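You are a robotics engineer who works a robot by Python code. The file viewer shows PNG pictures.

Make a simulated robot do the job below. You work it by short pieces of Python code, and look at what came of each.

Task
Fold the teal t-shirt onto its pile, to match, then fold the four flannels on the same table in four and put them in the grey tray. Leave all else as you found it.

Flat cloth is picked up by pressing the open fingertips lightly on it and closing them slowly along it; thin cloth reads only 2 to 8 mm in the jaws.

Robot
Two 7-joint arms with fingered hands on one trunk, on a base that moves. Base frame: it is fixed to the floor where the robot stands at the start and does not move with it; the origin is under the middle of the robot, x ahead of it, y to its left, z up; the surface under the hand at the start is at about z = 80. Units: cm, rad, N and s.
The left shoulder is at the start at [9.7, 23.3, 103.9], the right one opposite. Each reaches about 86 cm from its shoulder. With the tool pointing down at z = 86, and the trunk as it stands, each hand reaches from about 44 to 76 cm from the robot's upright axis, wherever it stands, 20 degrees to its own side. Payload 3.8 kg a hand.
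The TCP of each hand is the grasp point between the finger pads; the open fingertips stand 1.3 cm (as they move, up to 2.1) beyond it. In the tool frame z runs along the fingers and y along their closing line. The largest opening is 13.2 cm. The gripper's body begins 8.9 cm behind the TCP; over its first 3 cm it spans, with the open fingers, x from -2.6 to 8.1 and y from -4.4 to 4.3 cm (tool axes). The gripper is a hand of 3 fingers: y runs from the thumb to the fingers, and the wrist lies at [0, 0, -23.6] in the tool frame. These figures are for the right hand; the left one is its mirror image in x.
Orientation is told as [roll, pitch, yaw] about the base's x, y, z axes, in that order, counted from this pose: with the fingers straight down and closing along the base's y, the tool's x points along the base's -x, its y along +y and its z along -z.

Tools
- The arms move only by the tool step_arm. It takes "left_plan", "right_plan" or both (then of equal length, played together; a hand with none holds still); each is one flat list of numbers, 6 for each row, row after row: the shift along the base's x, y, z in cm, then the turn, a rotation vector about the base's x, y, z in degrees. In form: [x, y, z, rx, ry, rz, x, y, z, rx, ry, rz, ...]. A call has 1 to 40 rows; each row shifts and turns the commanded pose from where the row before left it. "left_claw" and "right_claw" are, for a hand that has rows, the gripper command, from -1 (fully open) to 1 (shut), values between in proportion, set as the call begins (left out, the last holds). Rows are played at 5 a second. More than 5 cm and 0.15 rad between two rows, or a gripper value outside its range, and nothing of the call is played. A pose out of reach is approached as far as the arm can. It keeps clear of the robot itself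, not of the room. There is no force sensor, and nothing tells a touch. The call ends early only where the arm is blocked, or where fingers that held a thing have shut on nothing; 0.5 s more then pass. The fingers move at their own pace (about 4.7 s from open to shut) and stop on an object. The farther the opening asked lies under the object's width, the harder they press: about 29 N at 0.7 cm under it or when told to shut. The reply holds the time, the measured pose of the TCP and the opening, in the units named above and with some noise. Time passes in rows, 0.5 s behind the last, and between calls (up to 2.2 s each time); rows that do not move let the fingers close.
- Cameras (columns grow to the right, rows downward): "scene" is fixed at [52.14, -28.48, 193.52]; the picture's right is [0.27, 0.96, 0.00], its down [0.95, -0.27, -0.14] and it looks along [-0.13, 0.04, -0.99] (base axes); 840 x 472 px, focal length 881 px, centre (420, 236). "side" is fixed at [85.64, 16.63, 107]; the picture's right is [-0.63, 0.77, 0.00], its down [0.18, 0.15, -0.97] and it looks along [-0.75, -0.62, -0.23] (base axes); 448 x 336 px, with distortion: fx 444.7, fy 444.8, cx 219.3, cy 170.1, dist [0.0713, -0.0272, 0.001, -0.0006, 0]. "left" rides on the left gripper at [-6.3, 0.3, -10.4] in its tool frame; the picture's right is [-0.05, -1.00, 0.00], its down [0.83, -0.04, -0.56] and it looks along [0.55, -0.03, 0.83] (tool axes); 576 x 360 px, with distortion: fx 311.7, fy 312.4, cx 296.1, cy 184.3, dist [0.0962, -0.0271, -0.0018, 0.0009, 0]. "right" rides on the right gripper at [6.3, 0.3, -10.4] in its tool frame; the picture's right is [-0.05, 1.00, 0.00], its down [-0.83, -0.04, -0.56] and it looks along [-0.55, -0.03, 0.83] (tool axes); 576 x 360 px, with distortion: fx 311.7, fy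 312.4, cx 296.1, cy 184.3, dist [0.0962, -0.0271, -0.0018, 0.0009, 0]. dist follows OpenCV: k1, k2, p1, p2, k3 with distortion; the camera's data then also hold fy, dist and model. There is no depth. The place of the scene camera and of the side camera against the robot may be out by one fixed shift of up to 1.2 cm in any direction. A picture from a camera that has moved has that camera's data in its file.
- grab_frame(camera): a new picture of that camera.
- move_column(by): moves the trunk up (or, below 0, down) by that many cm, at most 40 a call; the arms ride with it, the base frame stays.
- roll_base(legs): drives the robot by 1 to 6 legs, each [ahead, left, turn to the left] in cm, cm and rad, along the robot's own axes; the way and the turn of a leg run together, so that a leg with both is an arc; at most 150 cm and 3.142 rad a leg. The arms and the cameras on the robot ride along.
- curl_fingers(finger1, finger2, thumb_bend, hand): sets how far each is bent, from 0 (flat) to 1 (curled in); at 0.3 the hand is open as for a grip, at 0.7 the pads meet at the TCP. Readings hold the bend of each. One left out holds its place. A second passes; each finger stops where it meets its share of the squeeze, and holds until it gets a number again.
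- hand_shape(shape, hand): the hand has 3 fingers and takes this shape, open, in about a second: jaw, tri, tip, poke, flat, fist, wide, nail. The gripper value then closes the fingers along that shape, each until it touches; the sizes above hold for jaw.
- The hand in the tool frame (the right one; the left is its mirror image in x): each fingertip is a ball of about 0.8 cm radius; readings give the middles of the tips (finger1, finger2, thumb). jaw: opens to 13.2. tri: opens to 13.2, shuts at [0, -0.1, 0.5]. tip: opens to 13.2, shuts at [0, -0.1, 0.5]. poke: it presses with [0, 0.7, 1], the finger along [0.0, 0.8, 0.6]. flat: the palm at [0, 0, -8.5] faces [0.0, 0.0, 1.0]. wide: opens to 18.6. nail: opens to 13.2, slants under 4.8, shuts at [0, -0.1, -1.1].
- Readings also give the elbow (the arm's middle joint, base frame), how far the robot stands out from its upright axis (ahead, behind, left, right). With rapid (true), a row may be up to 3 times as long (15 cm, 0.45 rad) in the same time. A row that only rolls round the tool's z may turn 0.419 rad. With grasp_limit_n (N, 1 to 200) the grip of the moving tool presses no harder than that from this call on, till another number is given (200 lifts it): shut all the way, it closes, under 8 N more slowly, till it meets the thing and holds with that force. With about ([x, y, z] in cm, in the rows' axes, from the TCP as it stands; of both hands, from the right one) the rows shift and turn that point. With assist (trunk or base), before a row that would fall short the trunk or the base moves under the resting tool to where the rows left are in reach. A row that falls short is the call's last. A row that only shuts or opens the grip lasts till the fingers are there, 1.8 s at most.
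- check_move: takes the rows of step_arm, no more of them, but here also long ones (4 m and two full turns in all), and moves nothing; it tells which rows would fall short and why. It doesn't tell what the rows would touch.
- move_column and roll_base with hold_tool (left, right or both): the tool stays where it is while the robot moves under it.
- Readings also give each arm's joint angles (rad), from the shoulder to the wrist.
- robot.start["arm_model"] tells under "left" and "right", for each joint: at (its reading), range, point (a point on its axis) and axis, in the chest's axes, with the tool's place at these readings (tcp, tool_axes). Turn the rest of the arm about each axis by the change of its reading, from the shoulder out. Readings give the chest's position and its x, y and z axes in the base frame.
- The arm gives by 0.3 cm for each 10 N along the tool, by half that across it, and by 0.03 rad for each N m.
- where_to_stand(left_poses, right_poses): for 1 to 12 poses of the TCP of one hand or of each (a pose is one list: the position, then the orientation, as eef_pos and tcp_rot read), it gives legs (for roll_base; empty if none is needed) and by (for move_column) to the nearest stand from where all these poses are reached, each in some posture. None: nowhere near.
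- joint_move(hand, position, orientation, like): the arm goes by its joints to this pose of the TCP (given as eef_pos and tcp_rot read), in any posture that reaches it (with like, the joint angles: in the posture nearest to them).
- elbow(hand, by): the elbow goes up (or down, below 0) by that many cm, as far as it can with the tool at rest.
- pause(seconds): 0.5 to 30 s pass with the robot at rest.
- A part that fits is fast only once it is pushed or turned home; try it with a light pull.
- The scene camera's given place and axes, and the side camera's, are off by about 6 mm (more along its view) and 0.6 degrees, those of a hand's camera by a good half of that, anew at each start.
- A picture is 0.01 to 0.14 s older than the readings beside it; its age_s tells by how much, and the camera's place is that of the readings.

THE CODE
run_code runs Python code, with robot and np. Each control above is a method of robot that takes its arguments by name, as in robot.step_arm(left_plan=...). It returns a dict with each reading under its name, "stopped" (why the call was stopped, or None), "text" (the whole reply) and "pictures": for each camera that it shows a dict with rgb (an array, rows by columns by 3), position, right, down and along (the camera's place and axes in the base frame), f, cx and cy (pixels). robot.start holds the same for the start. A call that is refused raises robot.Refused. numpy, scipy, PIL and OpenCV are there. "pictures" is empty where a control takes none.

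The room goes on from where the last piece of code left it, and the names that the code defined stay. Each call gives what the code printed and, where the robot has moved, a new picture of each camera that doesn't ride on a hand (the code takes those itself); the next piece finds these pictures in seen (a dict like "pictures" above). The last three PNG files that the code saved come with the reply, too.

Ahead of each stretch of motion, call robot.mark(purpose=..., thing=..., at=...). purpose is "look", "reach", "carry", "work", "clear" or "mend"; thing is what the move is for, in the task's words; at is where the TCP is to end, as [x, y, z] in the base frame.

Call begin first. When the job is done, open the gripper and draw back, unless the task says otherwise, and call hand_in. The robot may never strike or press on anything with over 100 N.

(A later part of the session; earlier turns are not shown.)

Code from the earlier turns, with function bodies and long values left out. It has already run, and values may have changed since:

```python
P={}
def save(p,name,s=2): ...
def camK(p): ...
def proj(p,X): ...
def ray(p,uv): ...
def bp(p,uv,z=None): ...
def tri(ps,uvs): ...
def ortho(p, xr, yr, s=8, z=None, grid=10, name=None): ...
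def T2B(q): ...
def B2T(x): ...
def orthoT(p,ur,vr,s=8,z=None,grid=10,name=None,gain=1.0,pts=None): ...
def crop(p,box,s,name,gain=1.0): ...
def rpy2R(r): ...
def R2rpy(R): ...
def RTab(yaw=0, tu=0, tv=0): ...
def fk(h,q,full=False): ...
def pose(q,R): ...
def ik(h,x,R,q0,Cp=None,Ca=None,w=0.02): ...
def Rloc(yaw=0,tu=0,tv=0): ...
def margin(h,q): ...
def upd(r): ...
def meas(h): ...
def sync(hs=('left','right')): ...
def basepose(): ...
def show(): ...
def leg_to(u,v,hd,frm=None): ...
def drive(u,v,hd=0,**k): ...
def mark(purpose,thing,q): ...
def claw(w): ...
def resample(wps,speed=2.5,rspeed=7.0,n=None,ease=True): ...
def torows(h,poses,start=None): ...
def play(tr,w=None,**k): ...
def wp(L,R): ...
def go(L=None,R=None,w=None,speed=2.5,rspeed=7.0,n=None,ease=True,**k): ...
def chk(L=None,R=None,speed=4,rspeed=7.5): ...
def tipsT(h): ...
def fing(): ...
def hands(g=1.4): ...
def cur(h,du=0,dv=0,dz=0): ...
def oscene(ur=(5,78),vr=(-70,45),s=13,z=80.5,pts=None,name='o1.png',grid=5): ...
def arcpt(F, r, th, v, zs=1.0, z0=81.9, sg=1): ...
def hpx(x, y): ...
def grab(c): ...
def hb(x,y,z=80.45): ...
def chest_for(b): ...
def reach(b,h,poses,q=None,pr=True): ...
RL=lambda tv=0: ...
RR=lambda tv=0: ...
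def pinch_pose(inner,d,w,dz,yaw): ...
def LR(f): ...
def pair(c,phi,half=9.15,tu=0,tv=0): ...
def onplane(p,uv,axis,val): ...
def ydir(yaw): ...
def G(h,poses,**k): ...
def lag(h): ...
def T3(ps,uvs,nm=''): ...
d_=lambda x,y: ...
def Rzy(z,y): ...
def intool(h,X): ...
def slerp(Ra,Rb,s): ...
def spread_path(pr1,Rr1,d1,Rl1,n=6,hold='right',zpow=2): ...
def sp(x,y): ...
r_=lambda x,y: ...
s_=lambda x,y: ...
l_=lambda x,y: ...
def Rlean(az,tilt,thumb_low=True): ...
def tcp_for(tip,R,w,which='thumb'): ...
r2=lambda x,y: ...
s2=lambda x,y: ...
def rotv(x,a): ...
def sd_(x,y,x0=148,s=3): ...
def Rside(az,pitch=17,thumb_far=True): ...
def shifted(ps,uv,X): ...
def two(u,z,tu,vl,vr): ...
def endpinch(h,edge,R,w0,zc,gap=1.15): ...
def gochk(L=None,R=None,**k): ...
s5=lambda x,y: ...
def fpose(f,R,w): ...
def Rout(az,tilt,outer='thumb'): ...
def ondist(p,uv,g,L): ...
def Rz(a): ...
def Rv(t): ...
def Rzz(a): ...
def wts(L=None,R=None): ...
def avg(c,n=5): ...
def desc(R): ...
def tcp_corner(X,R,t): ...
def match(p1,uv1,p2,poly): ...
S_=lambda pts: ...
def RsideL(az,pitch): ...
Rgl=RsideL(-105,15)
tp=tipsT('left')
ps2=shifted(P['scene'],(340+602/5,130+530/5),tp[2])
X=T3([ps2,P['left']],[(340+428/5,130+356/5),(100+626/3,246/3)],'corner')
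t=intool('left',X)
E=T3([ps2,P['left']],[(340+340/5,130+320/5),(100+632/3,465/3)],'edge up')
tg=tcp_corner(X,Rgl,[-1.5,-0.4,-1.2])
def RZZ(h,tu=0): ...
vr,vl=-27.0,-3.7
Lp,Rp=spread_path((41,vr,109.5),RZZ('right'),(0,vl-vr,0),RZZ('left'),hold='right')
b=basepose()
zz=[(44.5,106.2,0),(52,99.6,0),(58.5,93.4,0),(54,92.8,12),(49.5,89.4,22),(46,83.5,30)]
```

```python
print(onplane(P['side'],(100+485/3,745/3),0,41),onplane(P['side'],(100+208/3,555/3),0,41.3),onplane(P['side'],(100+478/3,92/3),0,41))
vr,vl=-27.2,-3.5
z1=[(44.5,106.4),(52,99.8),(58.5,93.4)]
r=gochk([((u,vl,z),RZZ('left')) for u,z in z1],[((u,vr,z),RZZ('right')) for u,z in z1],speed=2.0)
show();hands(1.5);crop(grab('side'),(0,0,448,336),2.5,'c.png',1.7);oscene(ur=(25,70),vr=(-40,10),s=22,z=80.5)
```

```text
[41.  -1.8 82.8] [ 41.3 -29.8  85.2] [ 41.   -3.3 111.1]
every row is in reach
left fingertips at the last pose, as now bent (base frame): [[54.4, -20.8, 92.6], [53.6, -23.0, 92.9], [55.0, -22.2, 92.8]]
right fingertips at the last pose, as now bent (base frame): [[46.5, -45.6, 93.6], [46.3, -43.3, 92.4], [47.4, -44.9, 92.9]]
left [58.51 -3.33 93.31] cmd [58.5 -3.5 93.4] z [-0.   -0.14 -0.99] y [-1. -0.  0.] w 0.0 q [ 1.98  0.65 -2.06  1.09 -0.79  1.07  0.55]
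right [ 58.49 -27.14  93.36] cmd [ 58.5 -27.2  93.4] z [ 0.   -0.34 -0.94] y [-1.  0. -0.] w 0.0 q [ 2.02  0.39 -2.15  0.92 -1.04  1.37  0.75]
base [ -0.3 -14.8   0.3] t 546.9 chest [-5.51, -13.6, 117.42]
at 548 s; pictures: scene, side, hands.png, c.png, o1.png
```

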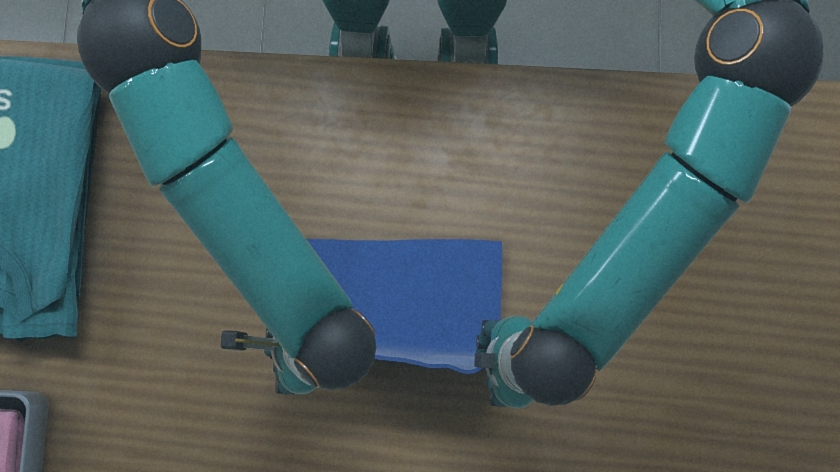

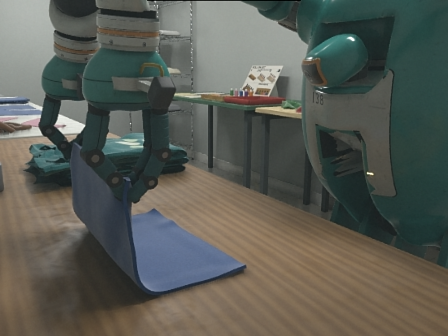

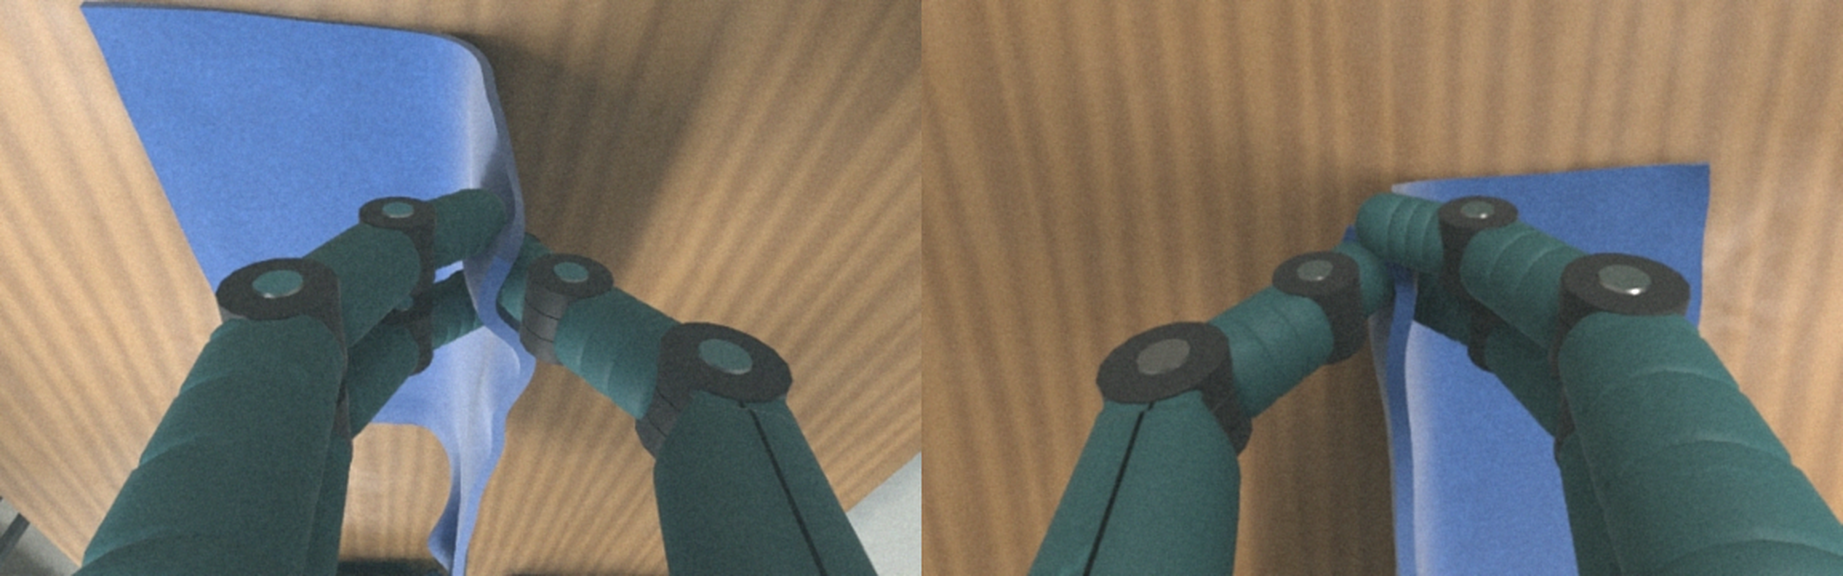

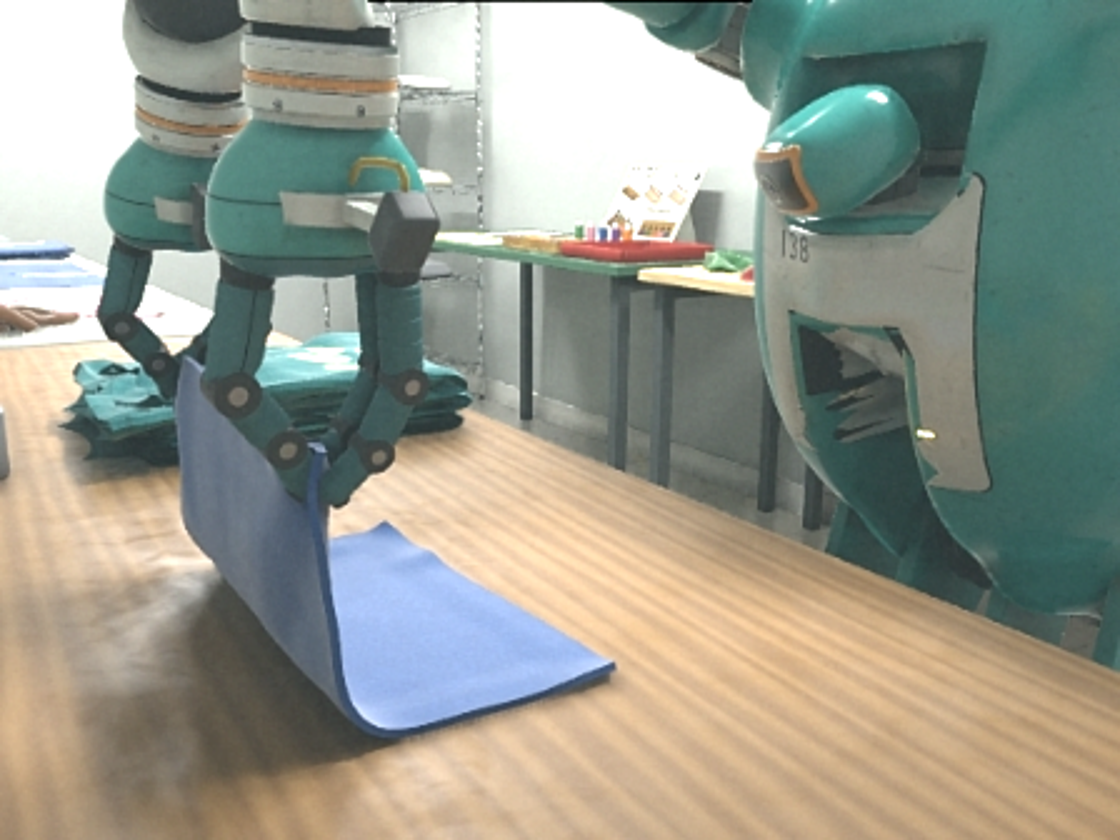

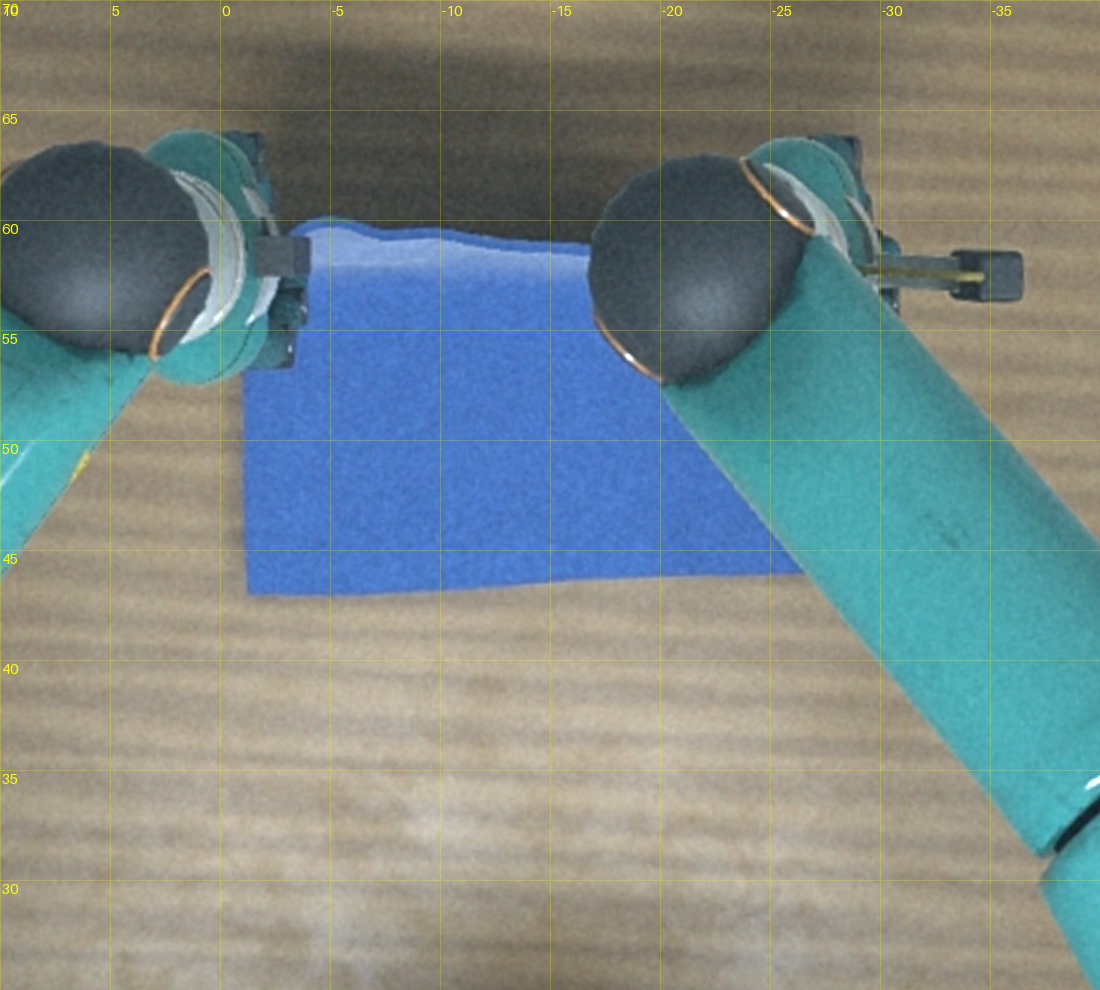

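```python
cl=hb(84,5,80.55);cr=hb(1708,164,80.6);print(cl,cr)
mid=(cl[1]+cr[1])/2
fl=np.array([cl[0]+3.3,mid+12.0-0.1,83.5]);fr=np.array([cr[0]+2.3,mid-12.0-0.1,83.3]);print(fl,fr)
def back(f,v0,h):
    return [((54+(f[0]-46)*.4,v0*.6+f[1]*.4,92.8),RZZ(h,12)),((f[0]+3.3,f[1],89.4),RZZ(h,22)),(f,RZZ(h,30))]
if abs(cl[0]-43)<1.5 and abs(cr[0]-44)<1.5 and abs(mid+15.4)<1:
    r=gochk(back(fl,vl,'left'),back(fr,vr,'right'),speed=1.7,rspeed=5)
    show();hands(1.5);crop(grab('side'),(0,0,448,336),2.5,'c.png',1.7);oscene(ur=(25,70),vr=(-40,10),s=22,z=81)
```

```text
[43.48 -1.6  80.55] [ 44.29 -28.88  80.6 ]
[46.78 -3.34 83.5 ] [ 46.59 -27.34  83.3 ]
every row is in reach
left fingertips at the last pose, as now bent (base frame): [[43.7, -17.0, 82.7], [42.8, -19.2, 82.9], [44.1, -18.4, 83.4]]
right fingertips at the last pose, as now bent (base frame): [[35.0, -41.9, 83.6], [35.5, -39.9, 82.1], [36.2, -41.2, 83.3]]
left [46.76 -3.25 83.45] cmd [46.78 -3.34 83.5 ] z [ 0.49 -0.14 -0.86] y [-0.87 -0.   -0.5 ] w 0.0 q [ 1.88  0.85 -2.13  2.09 -2.5   0.81  2.11]
right [ 46.56 -27.27  83.3 ] cmd [ 46.59 -27.34  83.3 ] z [ 0.47 -0.34 -0.81] y [-0.87 -0.   -0.5 ] w 0.0 q [ 2.03  0.47 -2.22  1.92 -2.01  1.13  2.14]
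base [ -0.3 -14.8   0.3] t 550.6 chest [-5.4, -13.61, 117.29]
at 551 s; pictures: scene, side, hands.png, c.png, o1.png
```

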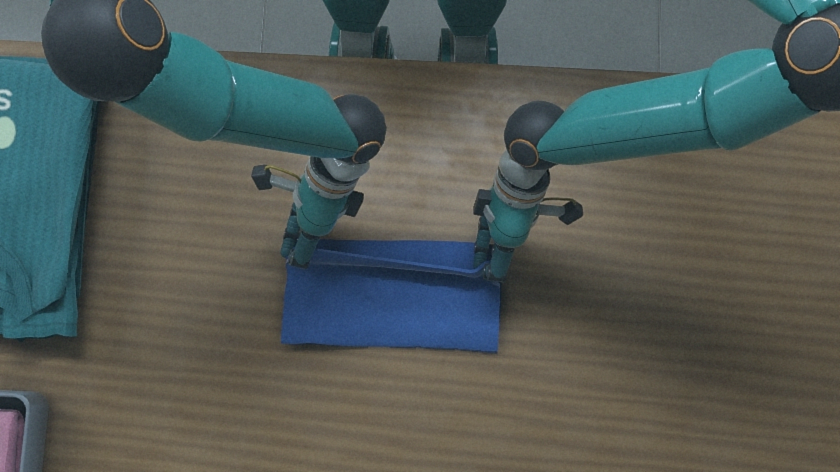

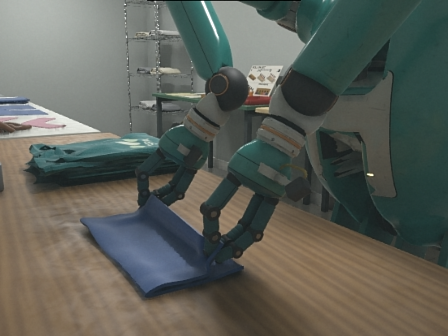

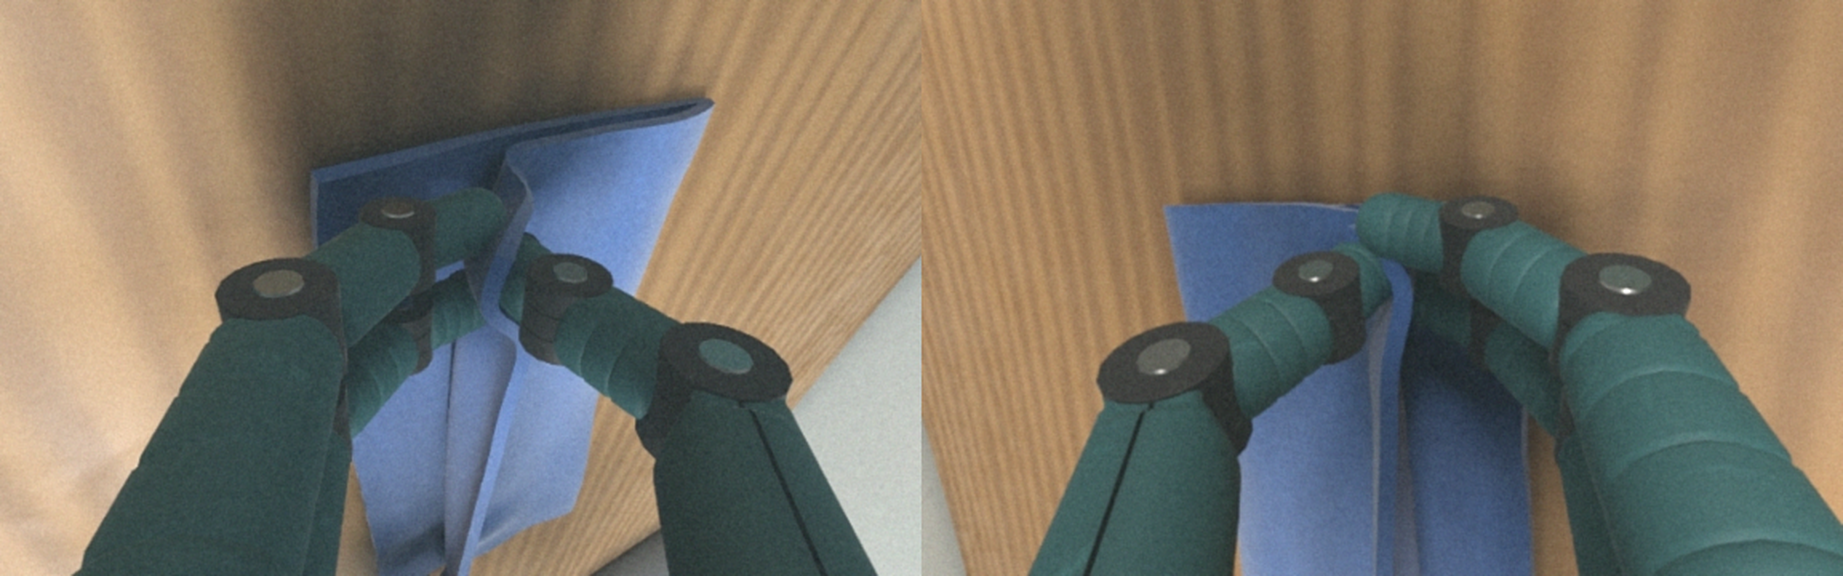

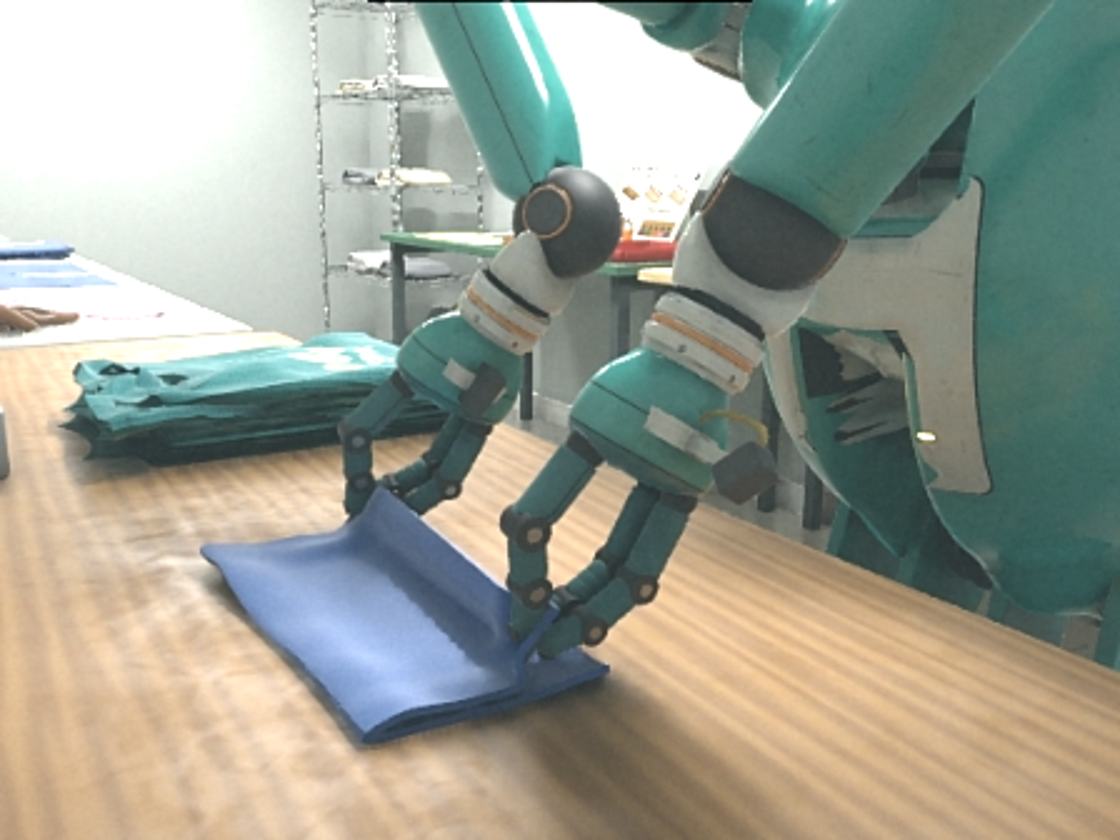

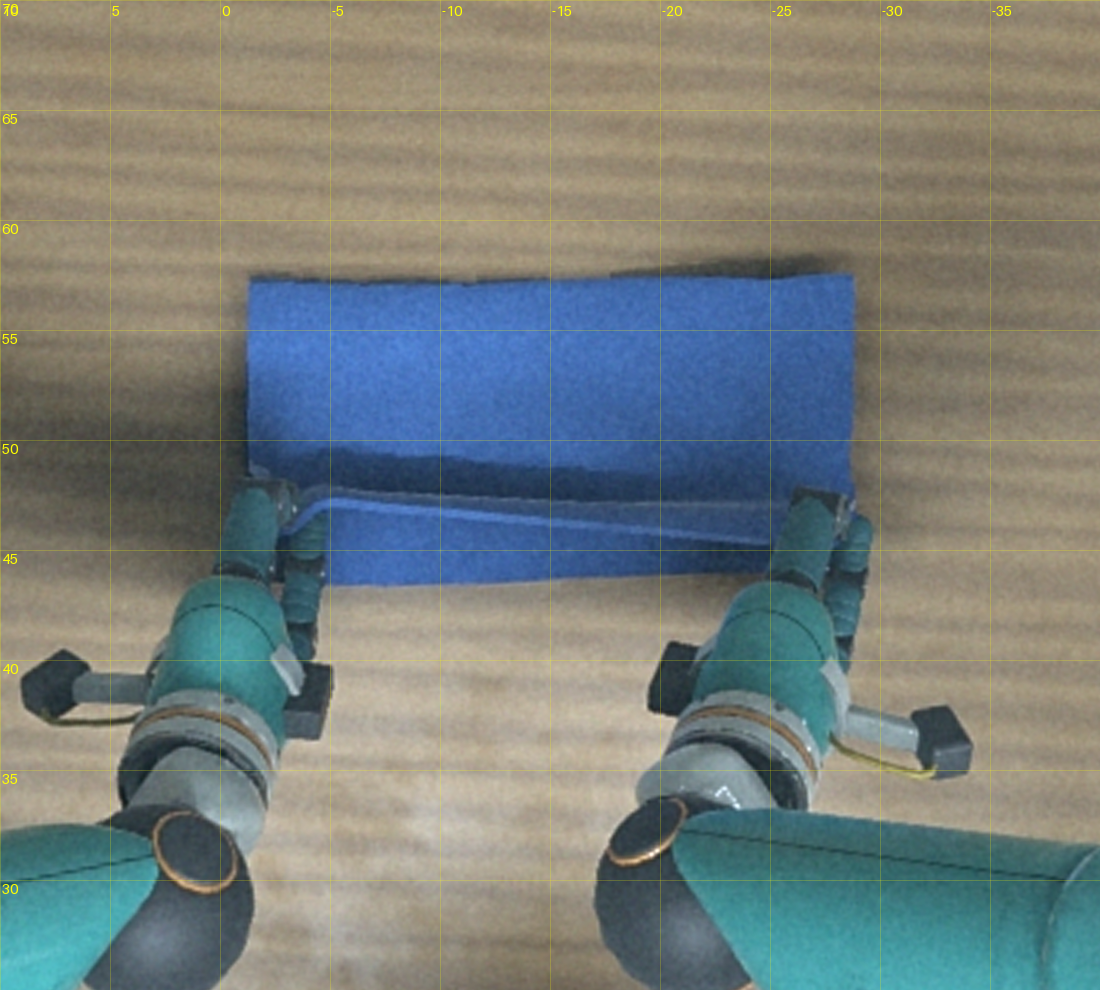

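```python
mark('clear','blue flannel',[44,-15,92])
r=go([(cur('left',0,0,0.3),None)],[(cur('right',0,0,0.5),None)],w=3.5,n=5,ease=False)
Rm=RTab(1)
Lp=[(cur('left',-3.5,0.5,3.0),None),((41,4,93),RTab(90,20,-5)),((42,12,101),RTab(90,10,0))]
Rp=[(cur('right',-3.5,-0.5,3.0),None),((42,-24,92),slerp(RZZ('right',30),Rm,.4)),((46,-17,92),Rm)]
r=gochk(Lp,Rp,speed=2.2,rspeed=7)
show();hands(1.5);crop(grab('side'),(0,0,448,336),2.5,'c.png',1.7);oscene(ur=(25,70),vr=(-40,10),s=22,z=81)
```

```text
every row is in reach
left fingertips at the last pose, as now bent (base frame): [[41.7, 0.0, 100.0], [41.0, -2.3, 100.1], [46.3, -2.8, 101.0]]
right fingertips at the last pose, as now bent (base frame): [[37.8, -28.0, 91.5], [40.1, -28.7, 91.4], [37.3, -33.4, 91.6]]
left [ 42.    12.2  100.98] cmd [ 42.  12. 101.] z [ 0.17  0.   -0.98] y [-0.98 -0.   -0.17] w 3.54 q [ 2.3   1.43 -2.11  2.13 -1.38  1.08  0.99]
right [ 45.97 -16.98  91.96] cmd [ 46. -17.  92.] z [ 0.  0. -1.] y [-0.02  1.    0.  ] w 3.69 q [ 2.02  0.63 -1.86  1.61 -1.22  1.09  2.8 ]
base [ -0.3 -14.8   0.3] t 555.8 chest [-5.42, -13.64, 117.31]
at 556 s; pictures: scene, side, hands.png, c.png, o1.png
```

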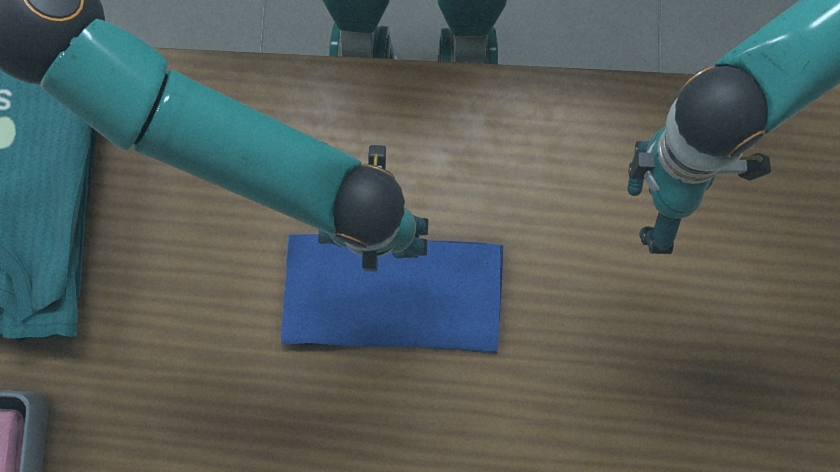

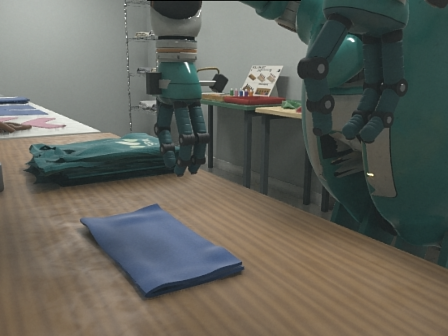

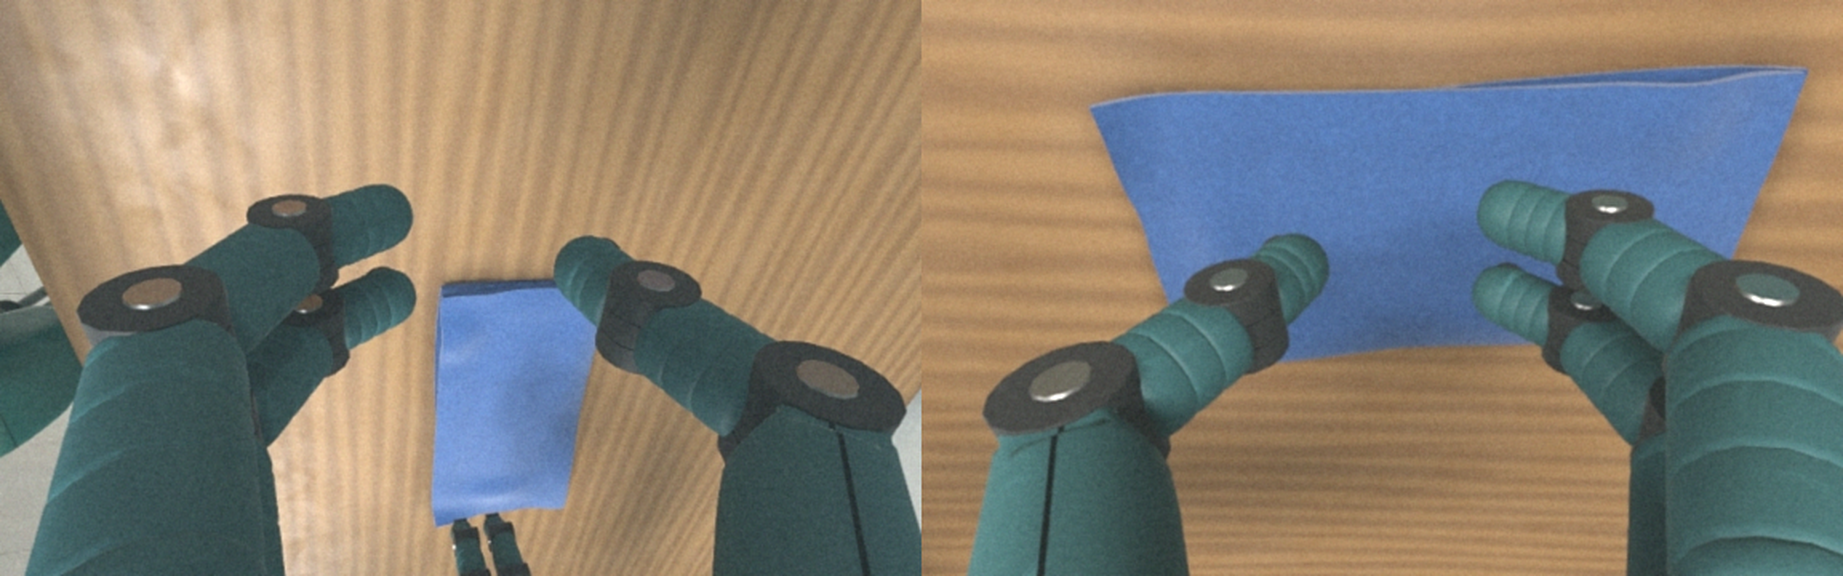

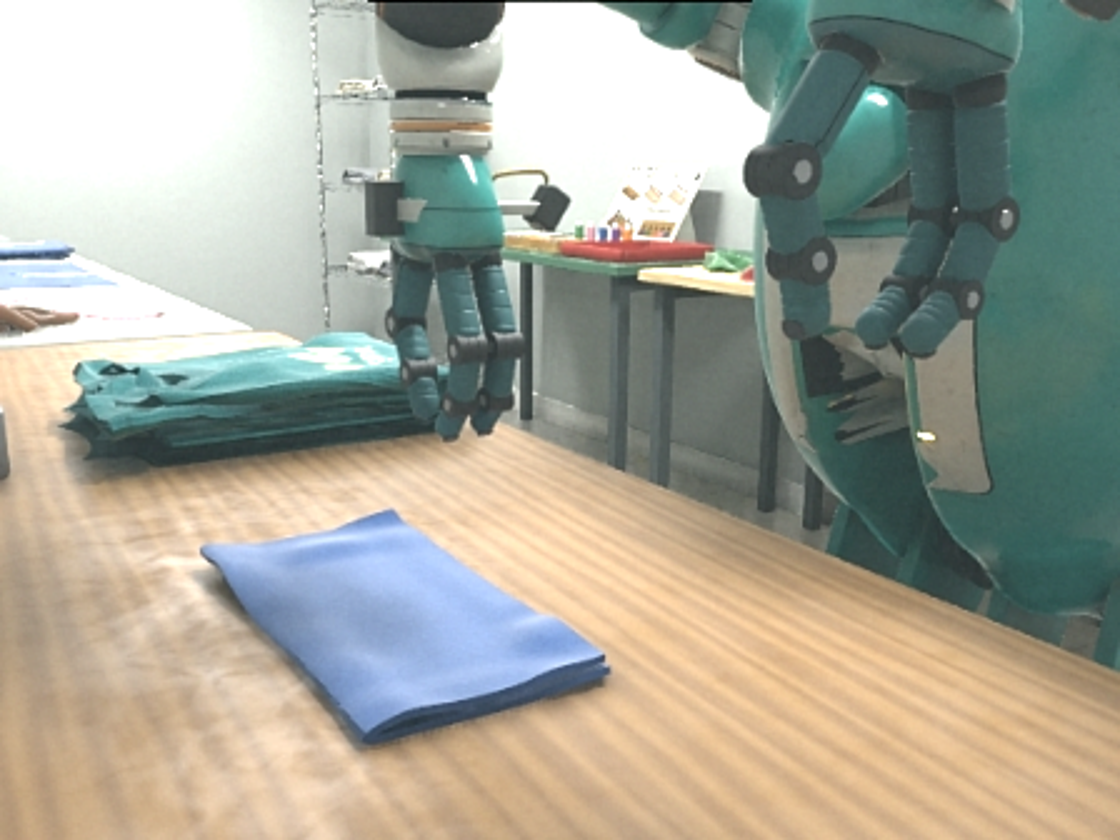

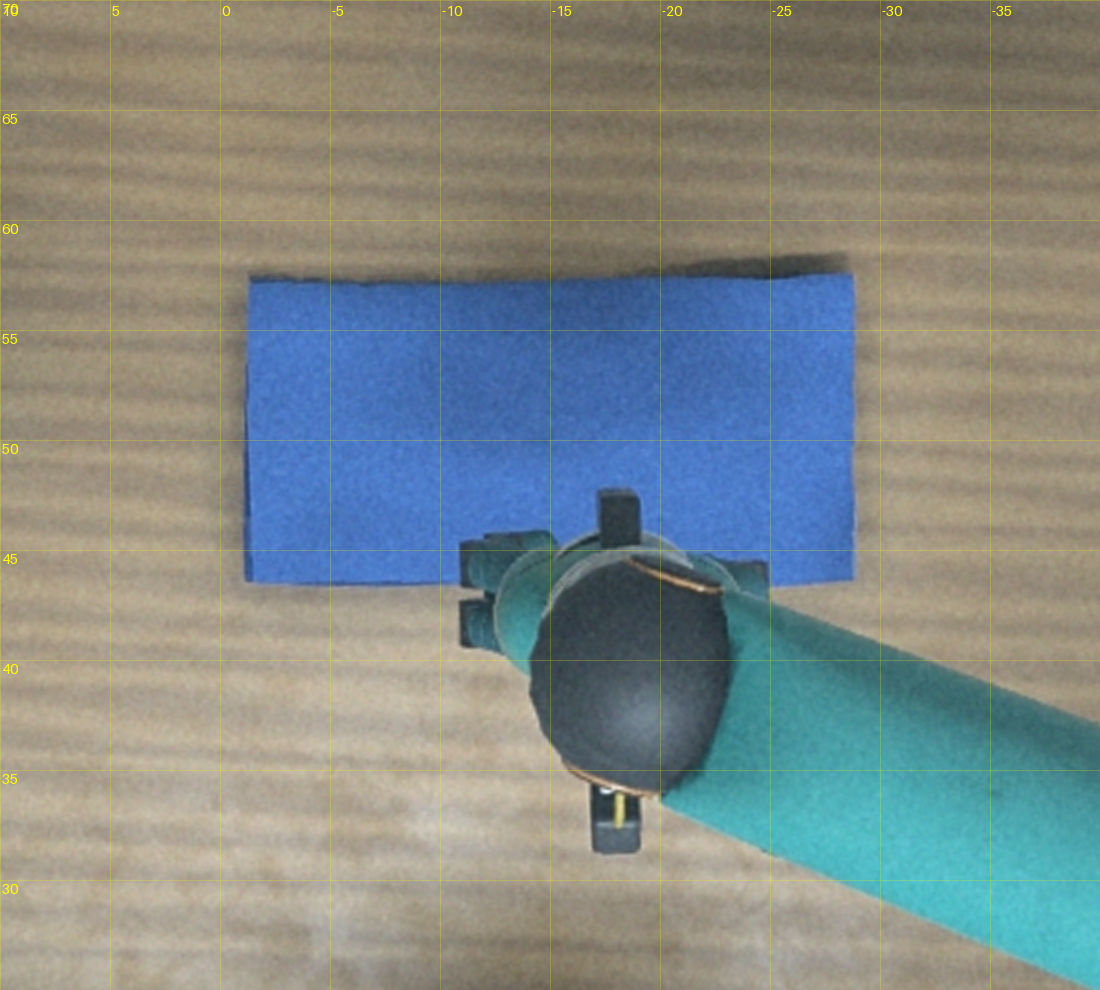

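```python
a=hb(1092,104,81.0);b_=hb(1806,70,81.0);c_=hb(1400,349,81.0);print(a,b_,c_)
m=np.array([(a[0]+b_[0])/4+c_[0]/2,(a[1]+b_[1])/2,81.55]);print(m)
mark('reach','middle of the blue flannel',m)
if np.linalg.norm(m[:2]-[50.7,-15.5])<1.2:
    r=gochk(R=[(m+[-0.8,-0.2,4.0],Rm),(m+[0,0,1.2],Rm),(m,Rm)],speed=1.5)
    show();fing();crop(grab('right'),(0,0,576,360),2,'c3.png',1.6)
```

```text
[ 44.38 -28.94  81.  ] [44.28 -1.34 81.  ] [ 57.52 -17.09  81.  ]
[ 50.925 -15.14   81.55 ]
every row is in reach
right fingertips at the last pose, as now bent (base frame): [[43.0, -27.7, 81.0], [45.3, -28.5, 81.0], [42.6, -33.2, 81.2]]
left [ 41.91  12.19 100.95] cmd [ 42.  12. 101.] z [ 0.17  0.   -0.98] y [-0.98 -0.   -0.17] w 3.54 q [ 2.3   1.43 -2.11  2.13 -1.38  1.08  1.  ]
right [ 50.89 -15.08  81.79] cmd [ 50.92 -15.14  81.55] z [ 0.  0. -1.] y [-0.02  1.   -0.  ] w 3.63 q [ 1.81  0.41 -1.89  1.22 -1.26  1.04  2.64]
base [ -0.3 -14.8   0.3] t 558.4 chest [-5.5, -13.62, 117.32]
left [[-1.14, 2.55, 0.47], [1.21, 2.44, 0.56], [0.07, -2.67, 0.48]] [0.59, 0.6, 0.59]
right [[1.18, 2.53, 0.56], [-1.21, 2.49, 0.51], [-0.03, -2.64, 0.41]] [0.6, 0.6, 0.59]
at 558 s; pictures: scene, side, c3.png
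```

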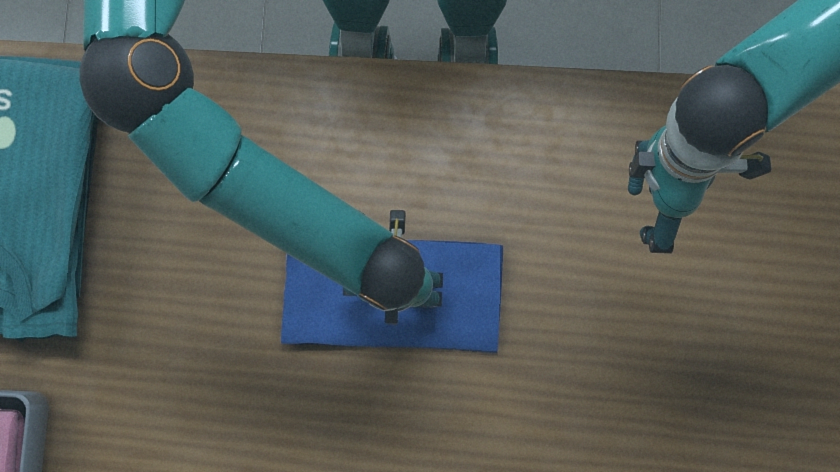

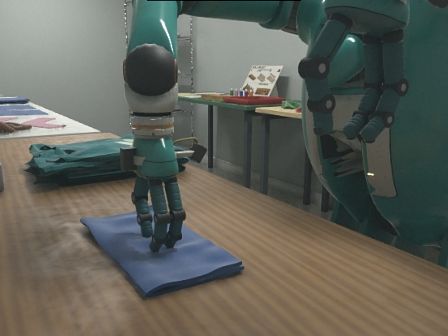

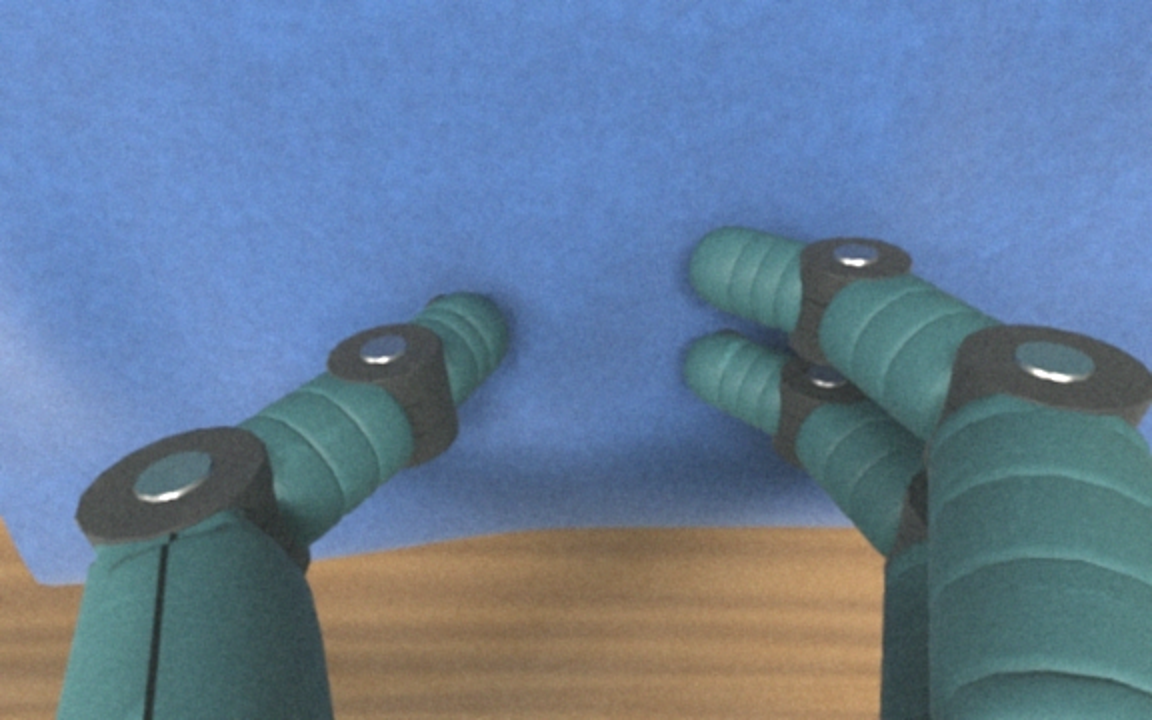

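```python
r=go(R=[(cur('right'),None)],w=0,n=8,ease=False)
show();fing();crop(grab('right'),(0,0,576,360),2,'c3.png',1.6);crop(avg('side',3),(60,170,270,310),5,'c.png',1.7);oscene(ur=(35,65),vr=(-35,5),s=28,z=81)
```

```text
left [ 41.94  12.21 100.97] cmd [ 42.  12. 101.] z [ 0.17  0.   -0.98] y [-0.98 -0.   -0.17] w 3.54 q [ 2.3   1.43 -2.11  2.13 -1.38  1.08  1.  ]
right [ 51.01 -14.99  81.81] cmd [ 50.92 -15.14  81.55] z [ 0.01  0.   -1.  ] y [-0.02  1.    0.  ] w 0.54 q [ 1.81  0.41 -1.89  1.22 -1.26  1.03  2.64]
base [ -0.3 -14.8   0.3] t 561.9 chest [-5.45, -13.62, 117.31]
left [[-1.14, 2.55, 0.47], [1.21, 2.44, 0.56], [0.07, -2.67, 0.48]] [0.59, 0.6, 0.59]
right [[1.18, 0.83, 0.51], [-1.19, 0.63, 0.37], [-0.02, -1.02, 0.3]] [0.7, 0.71, 0.68]
at 564 s; pictures: scene, side, c3.png, c.png, o1.png
```

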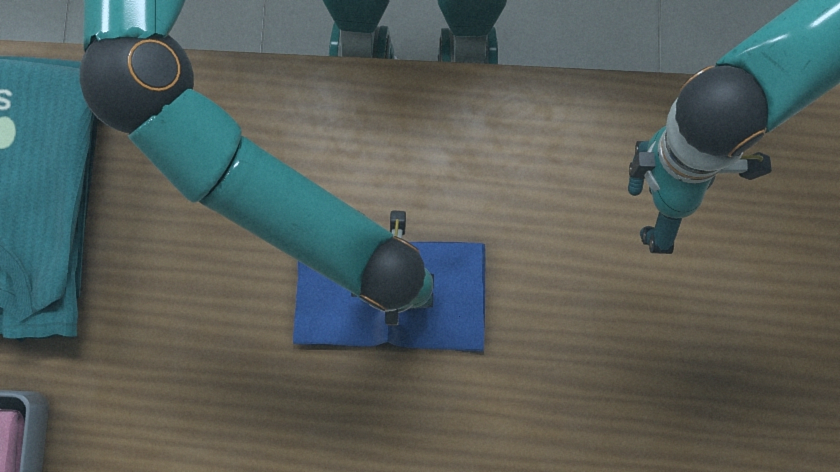

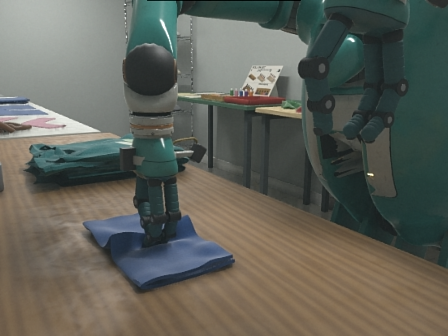

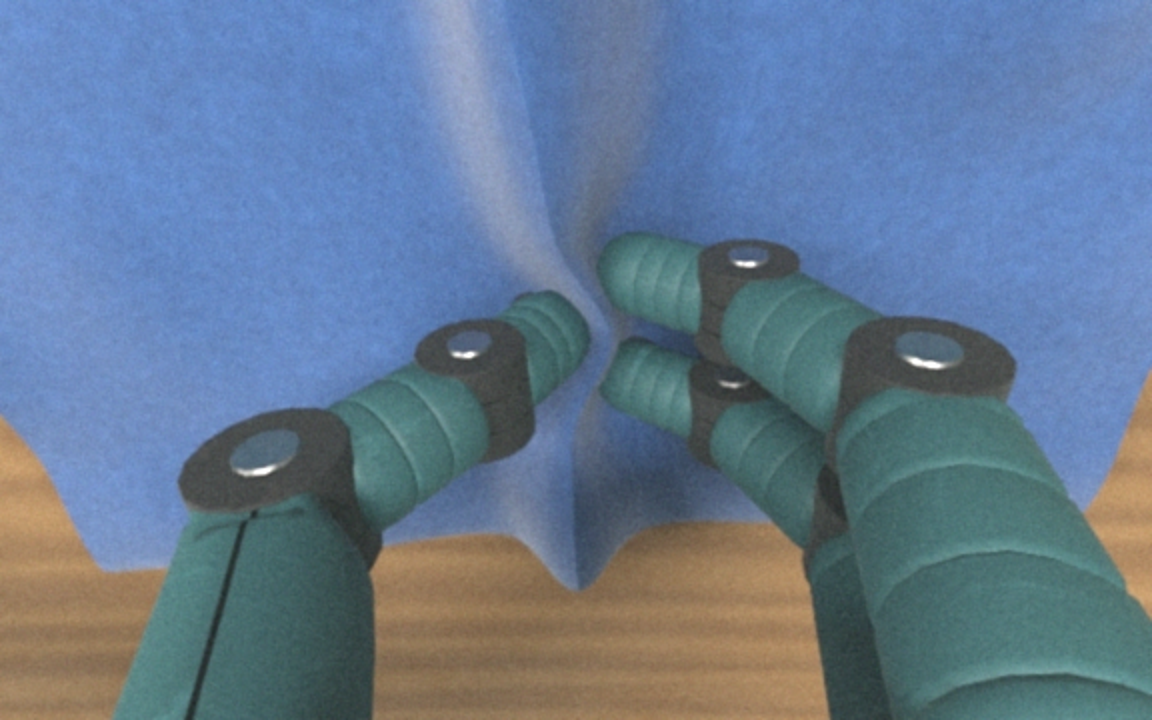

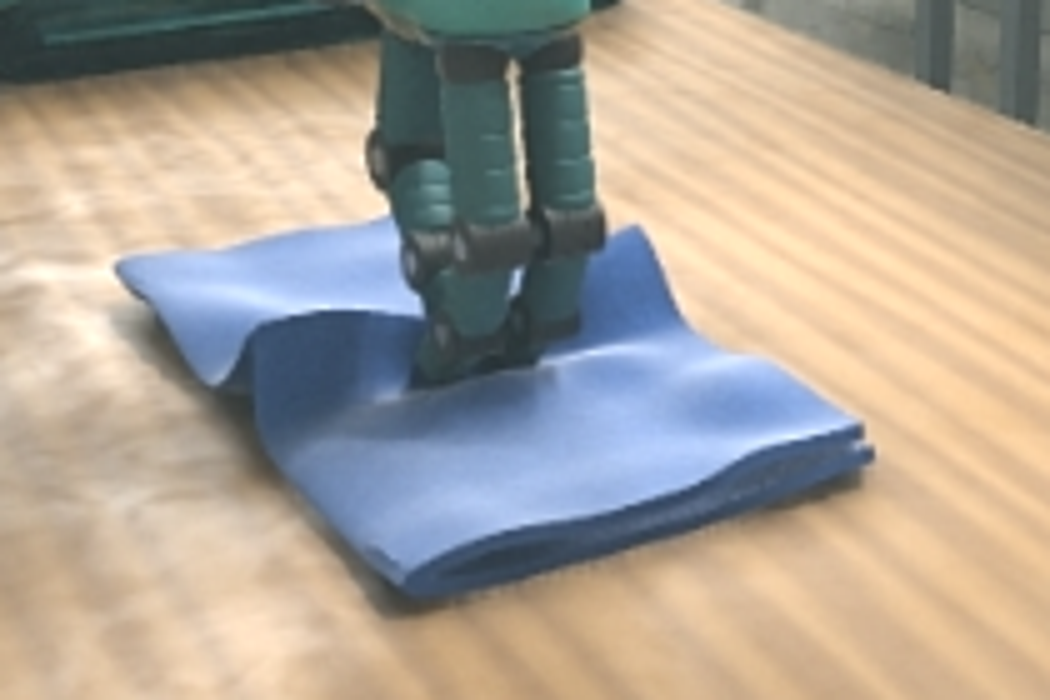

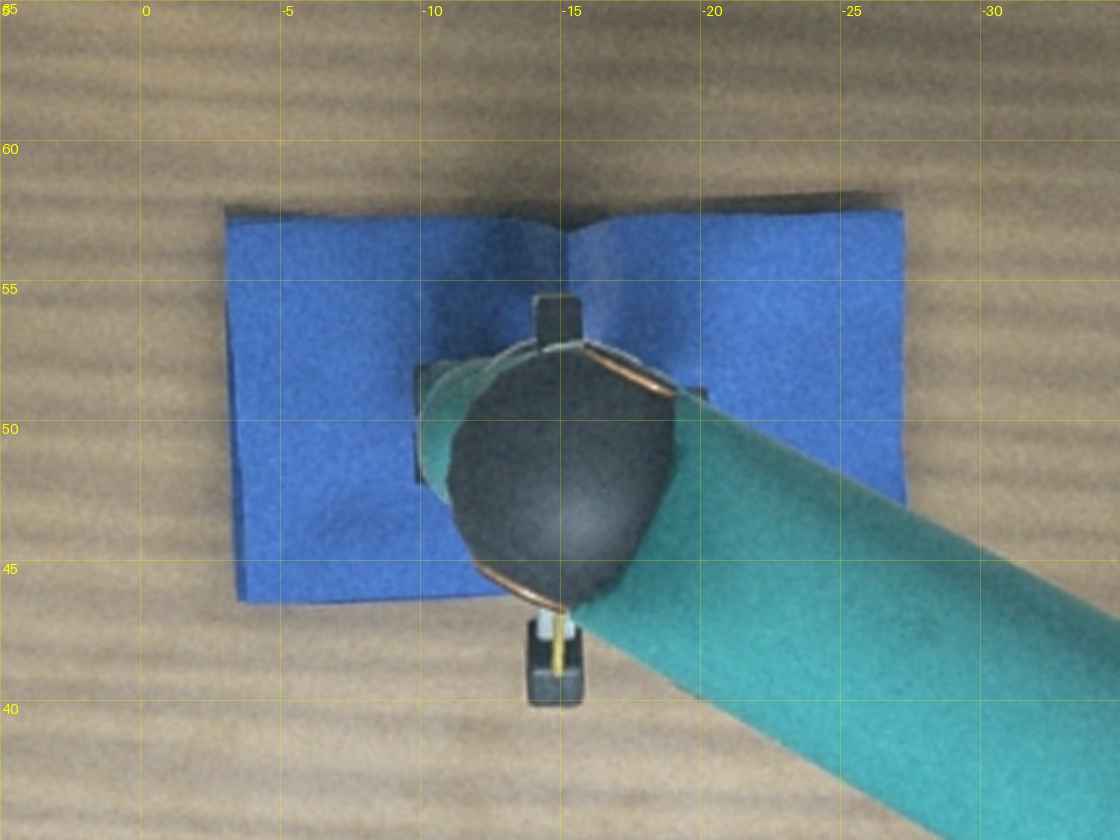

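```python
mark('work','blue flannel: second fold by lifting its middle',[51,-22,107])
r=go(R=[(cur('right',0,0,6),None),(cur('right',0,0,15),None),(cur('right',0,-3,21),RTab(5)),((51,-25,107.5),RTab(12))],speed=1.7,rspeed=4)
show();hands(1.5);crop(grab('side'),(0,0,300,240),3.5,'c.png',1.7)
```

```text
left [ 41.96  12.2  100.96] cmd [ 42.  12. 101.] z [ 0.17  0.   -0.98] y [-0.98 -0.   -0.17] w 3.54 q [ 2.3   1.43 -2.11  2.13 -1.38  1.08  1.  ]
right [ 50.95 -24.95 107.49] cmd [ 51.  -25.  107.5] z [ 0.01 -0.   -1.  ] y [-0.21  0.98 -0.  ] w 0.51 q [ 2.13  0.87 -1.71  1.45 -1.09  1.44  2.31]
base [ -0.3 -14.8   0.3] t 568.4 chest [-5.43, -13.63, 117.31]
at 569 s; pictures: scene, side, hands.png, c.png
```

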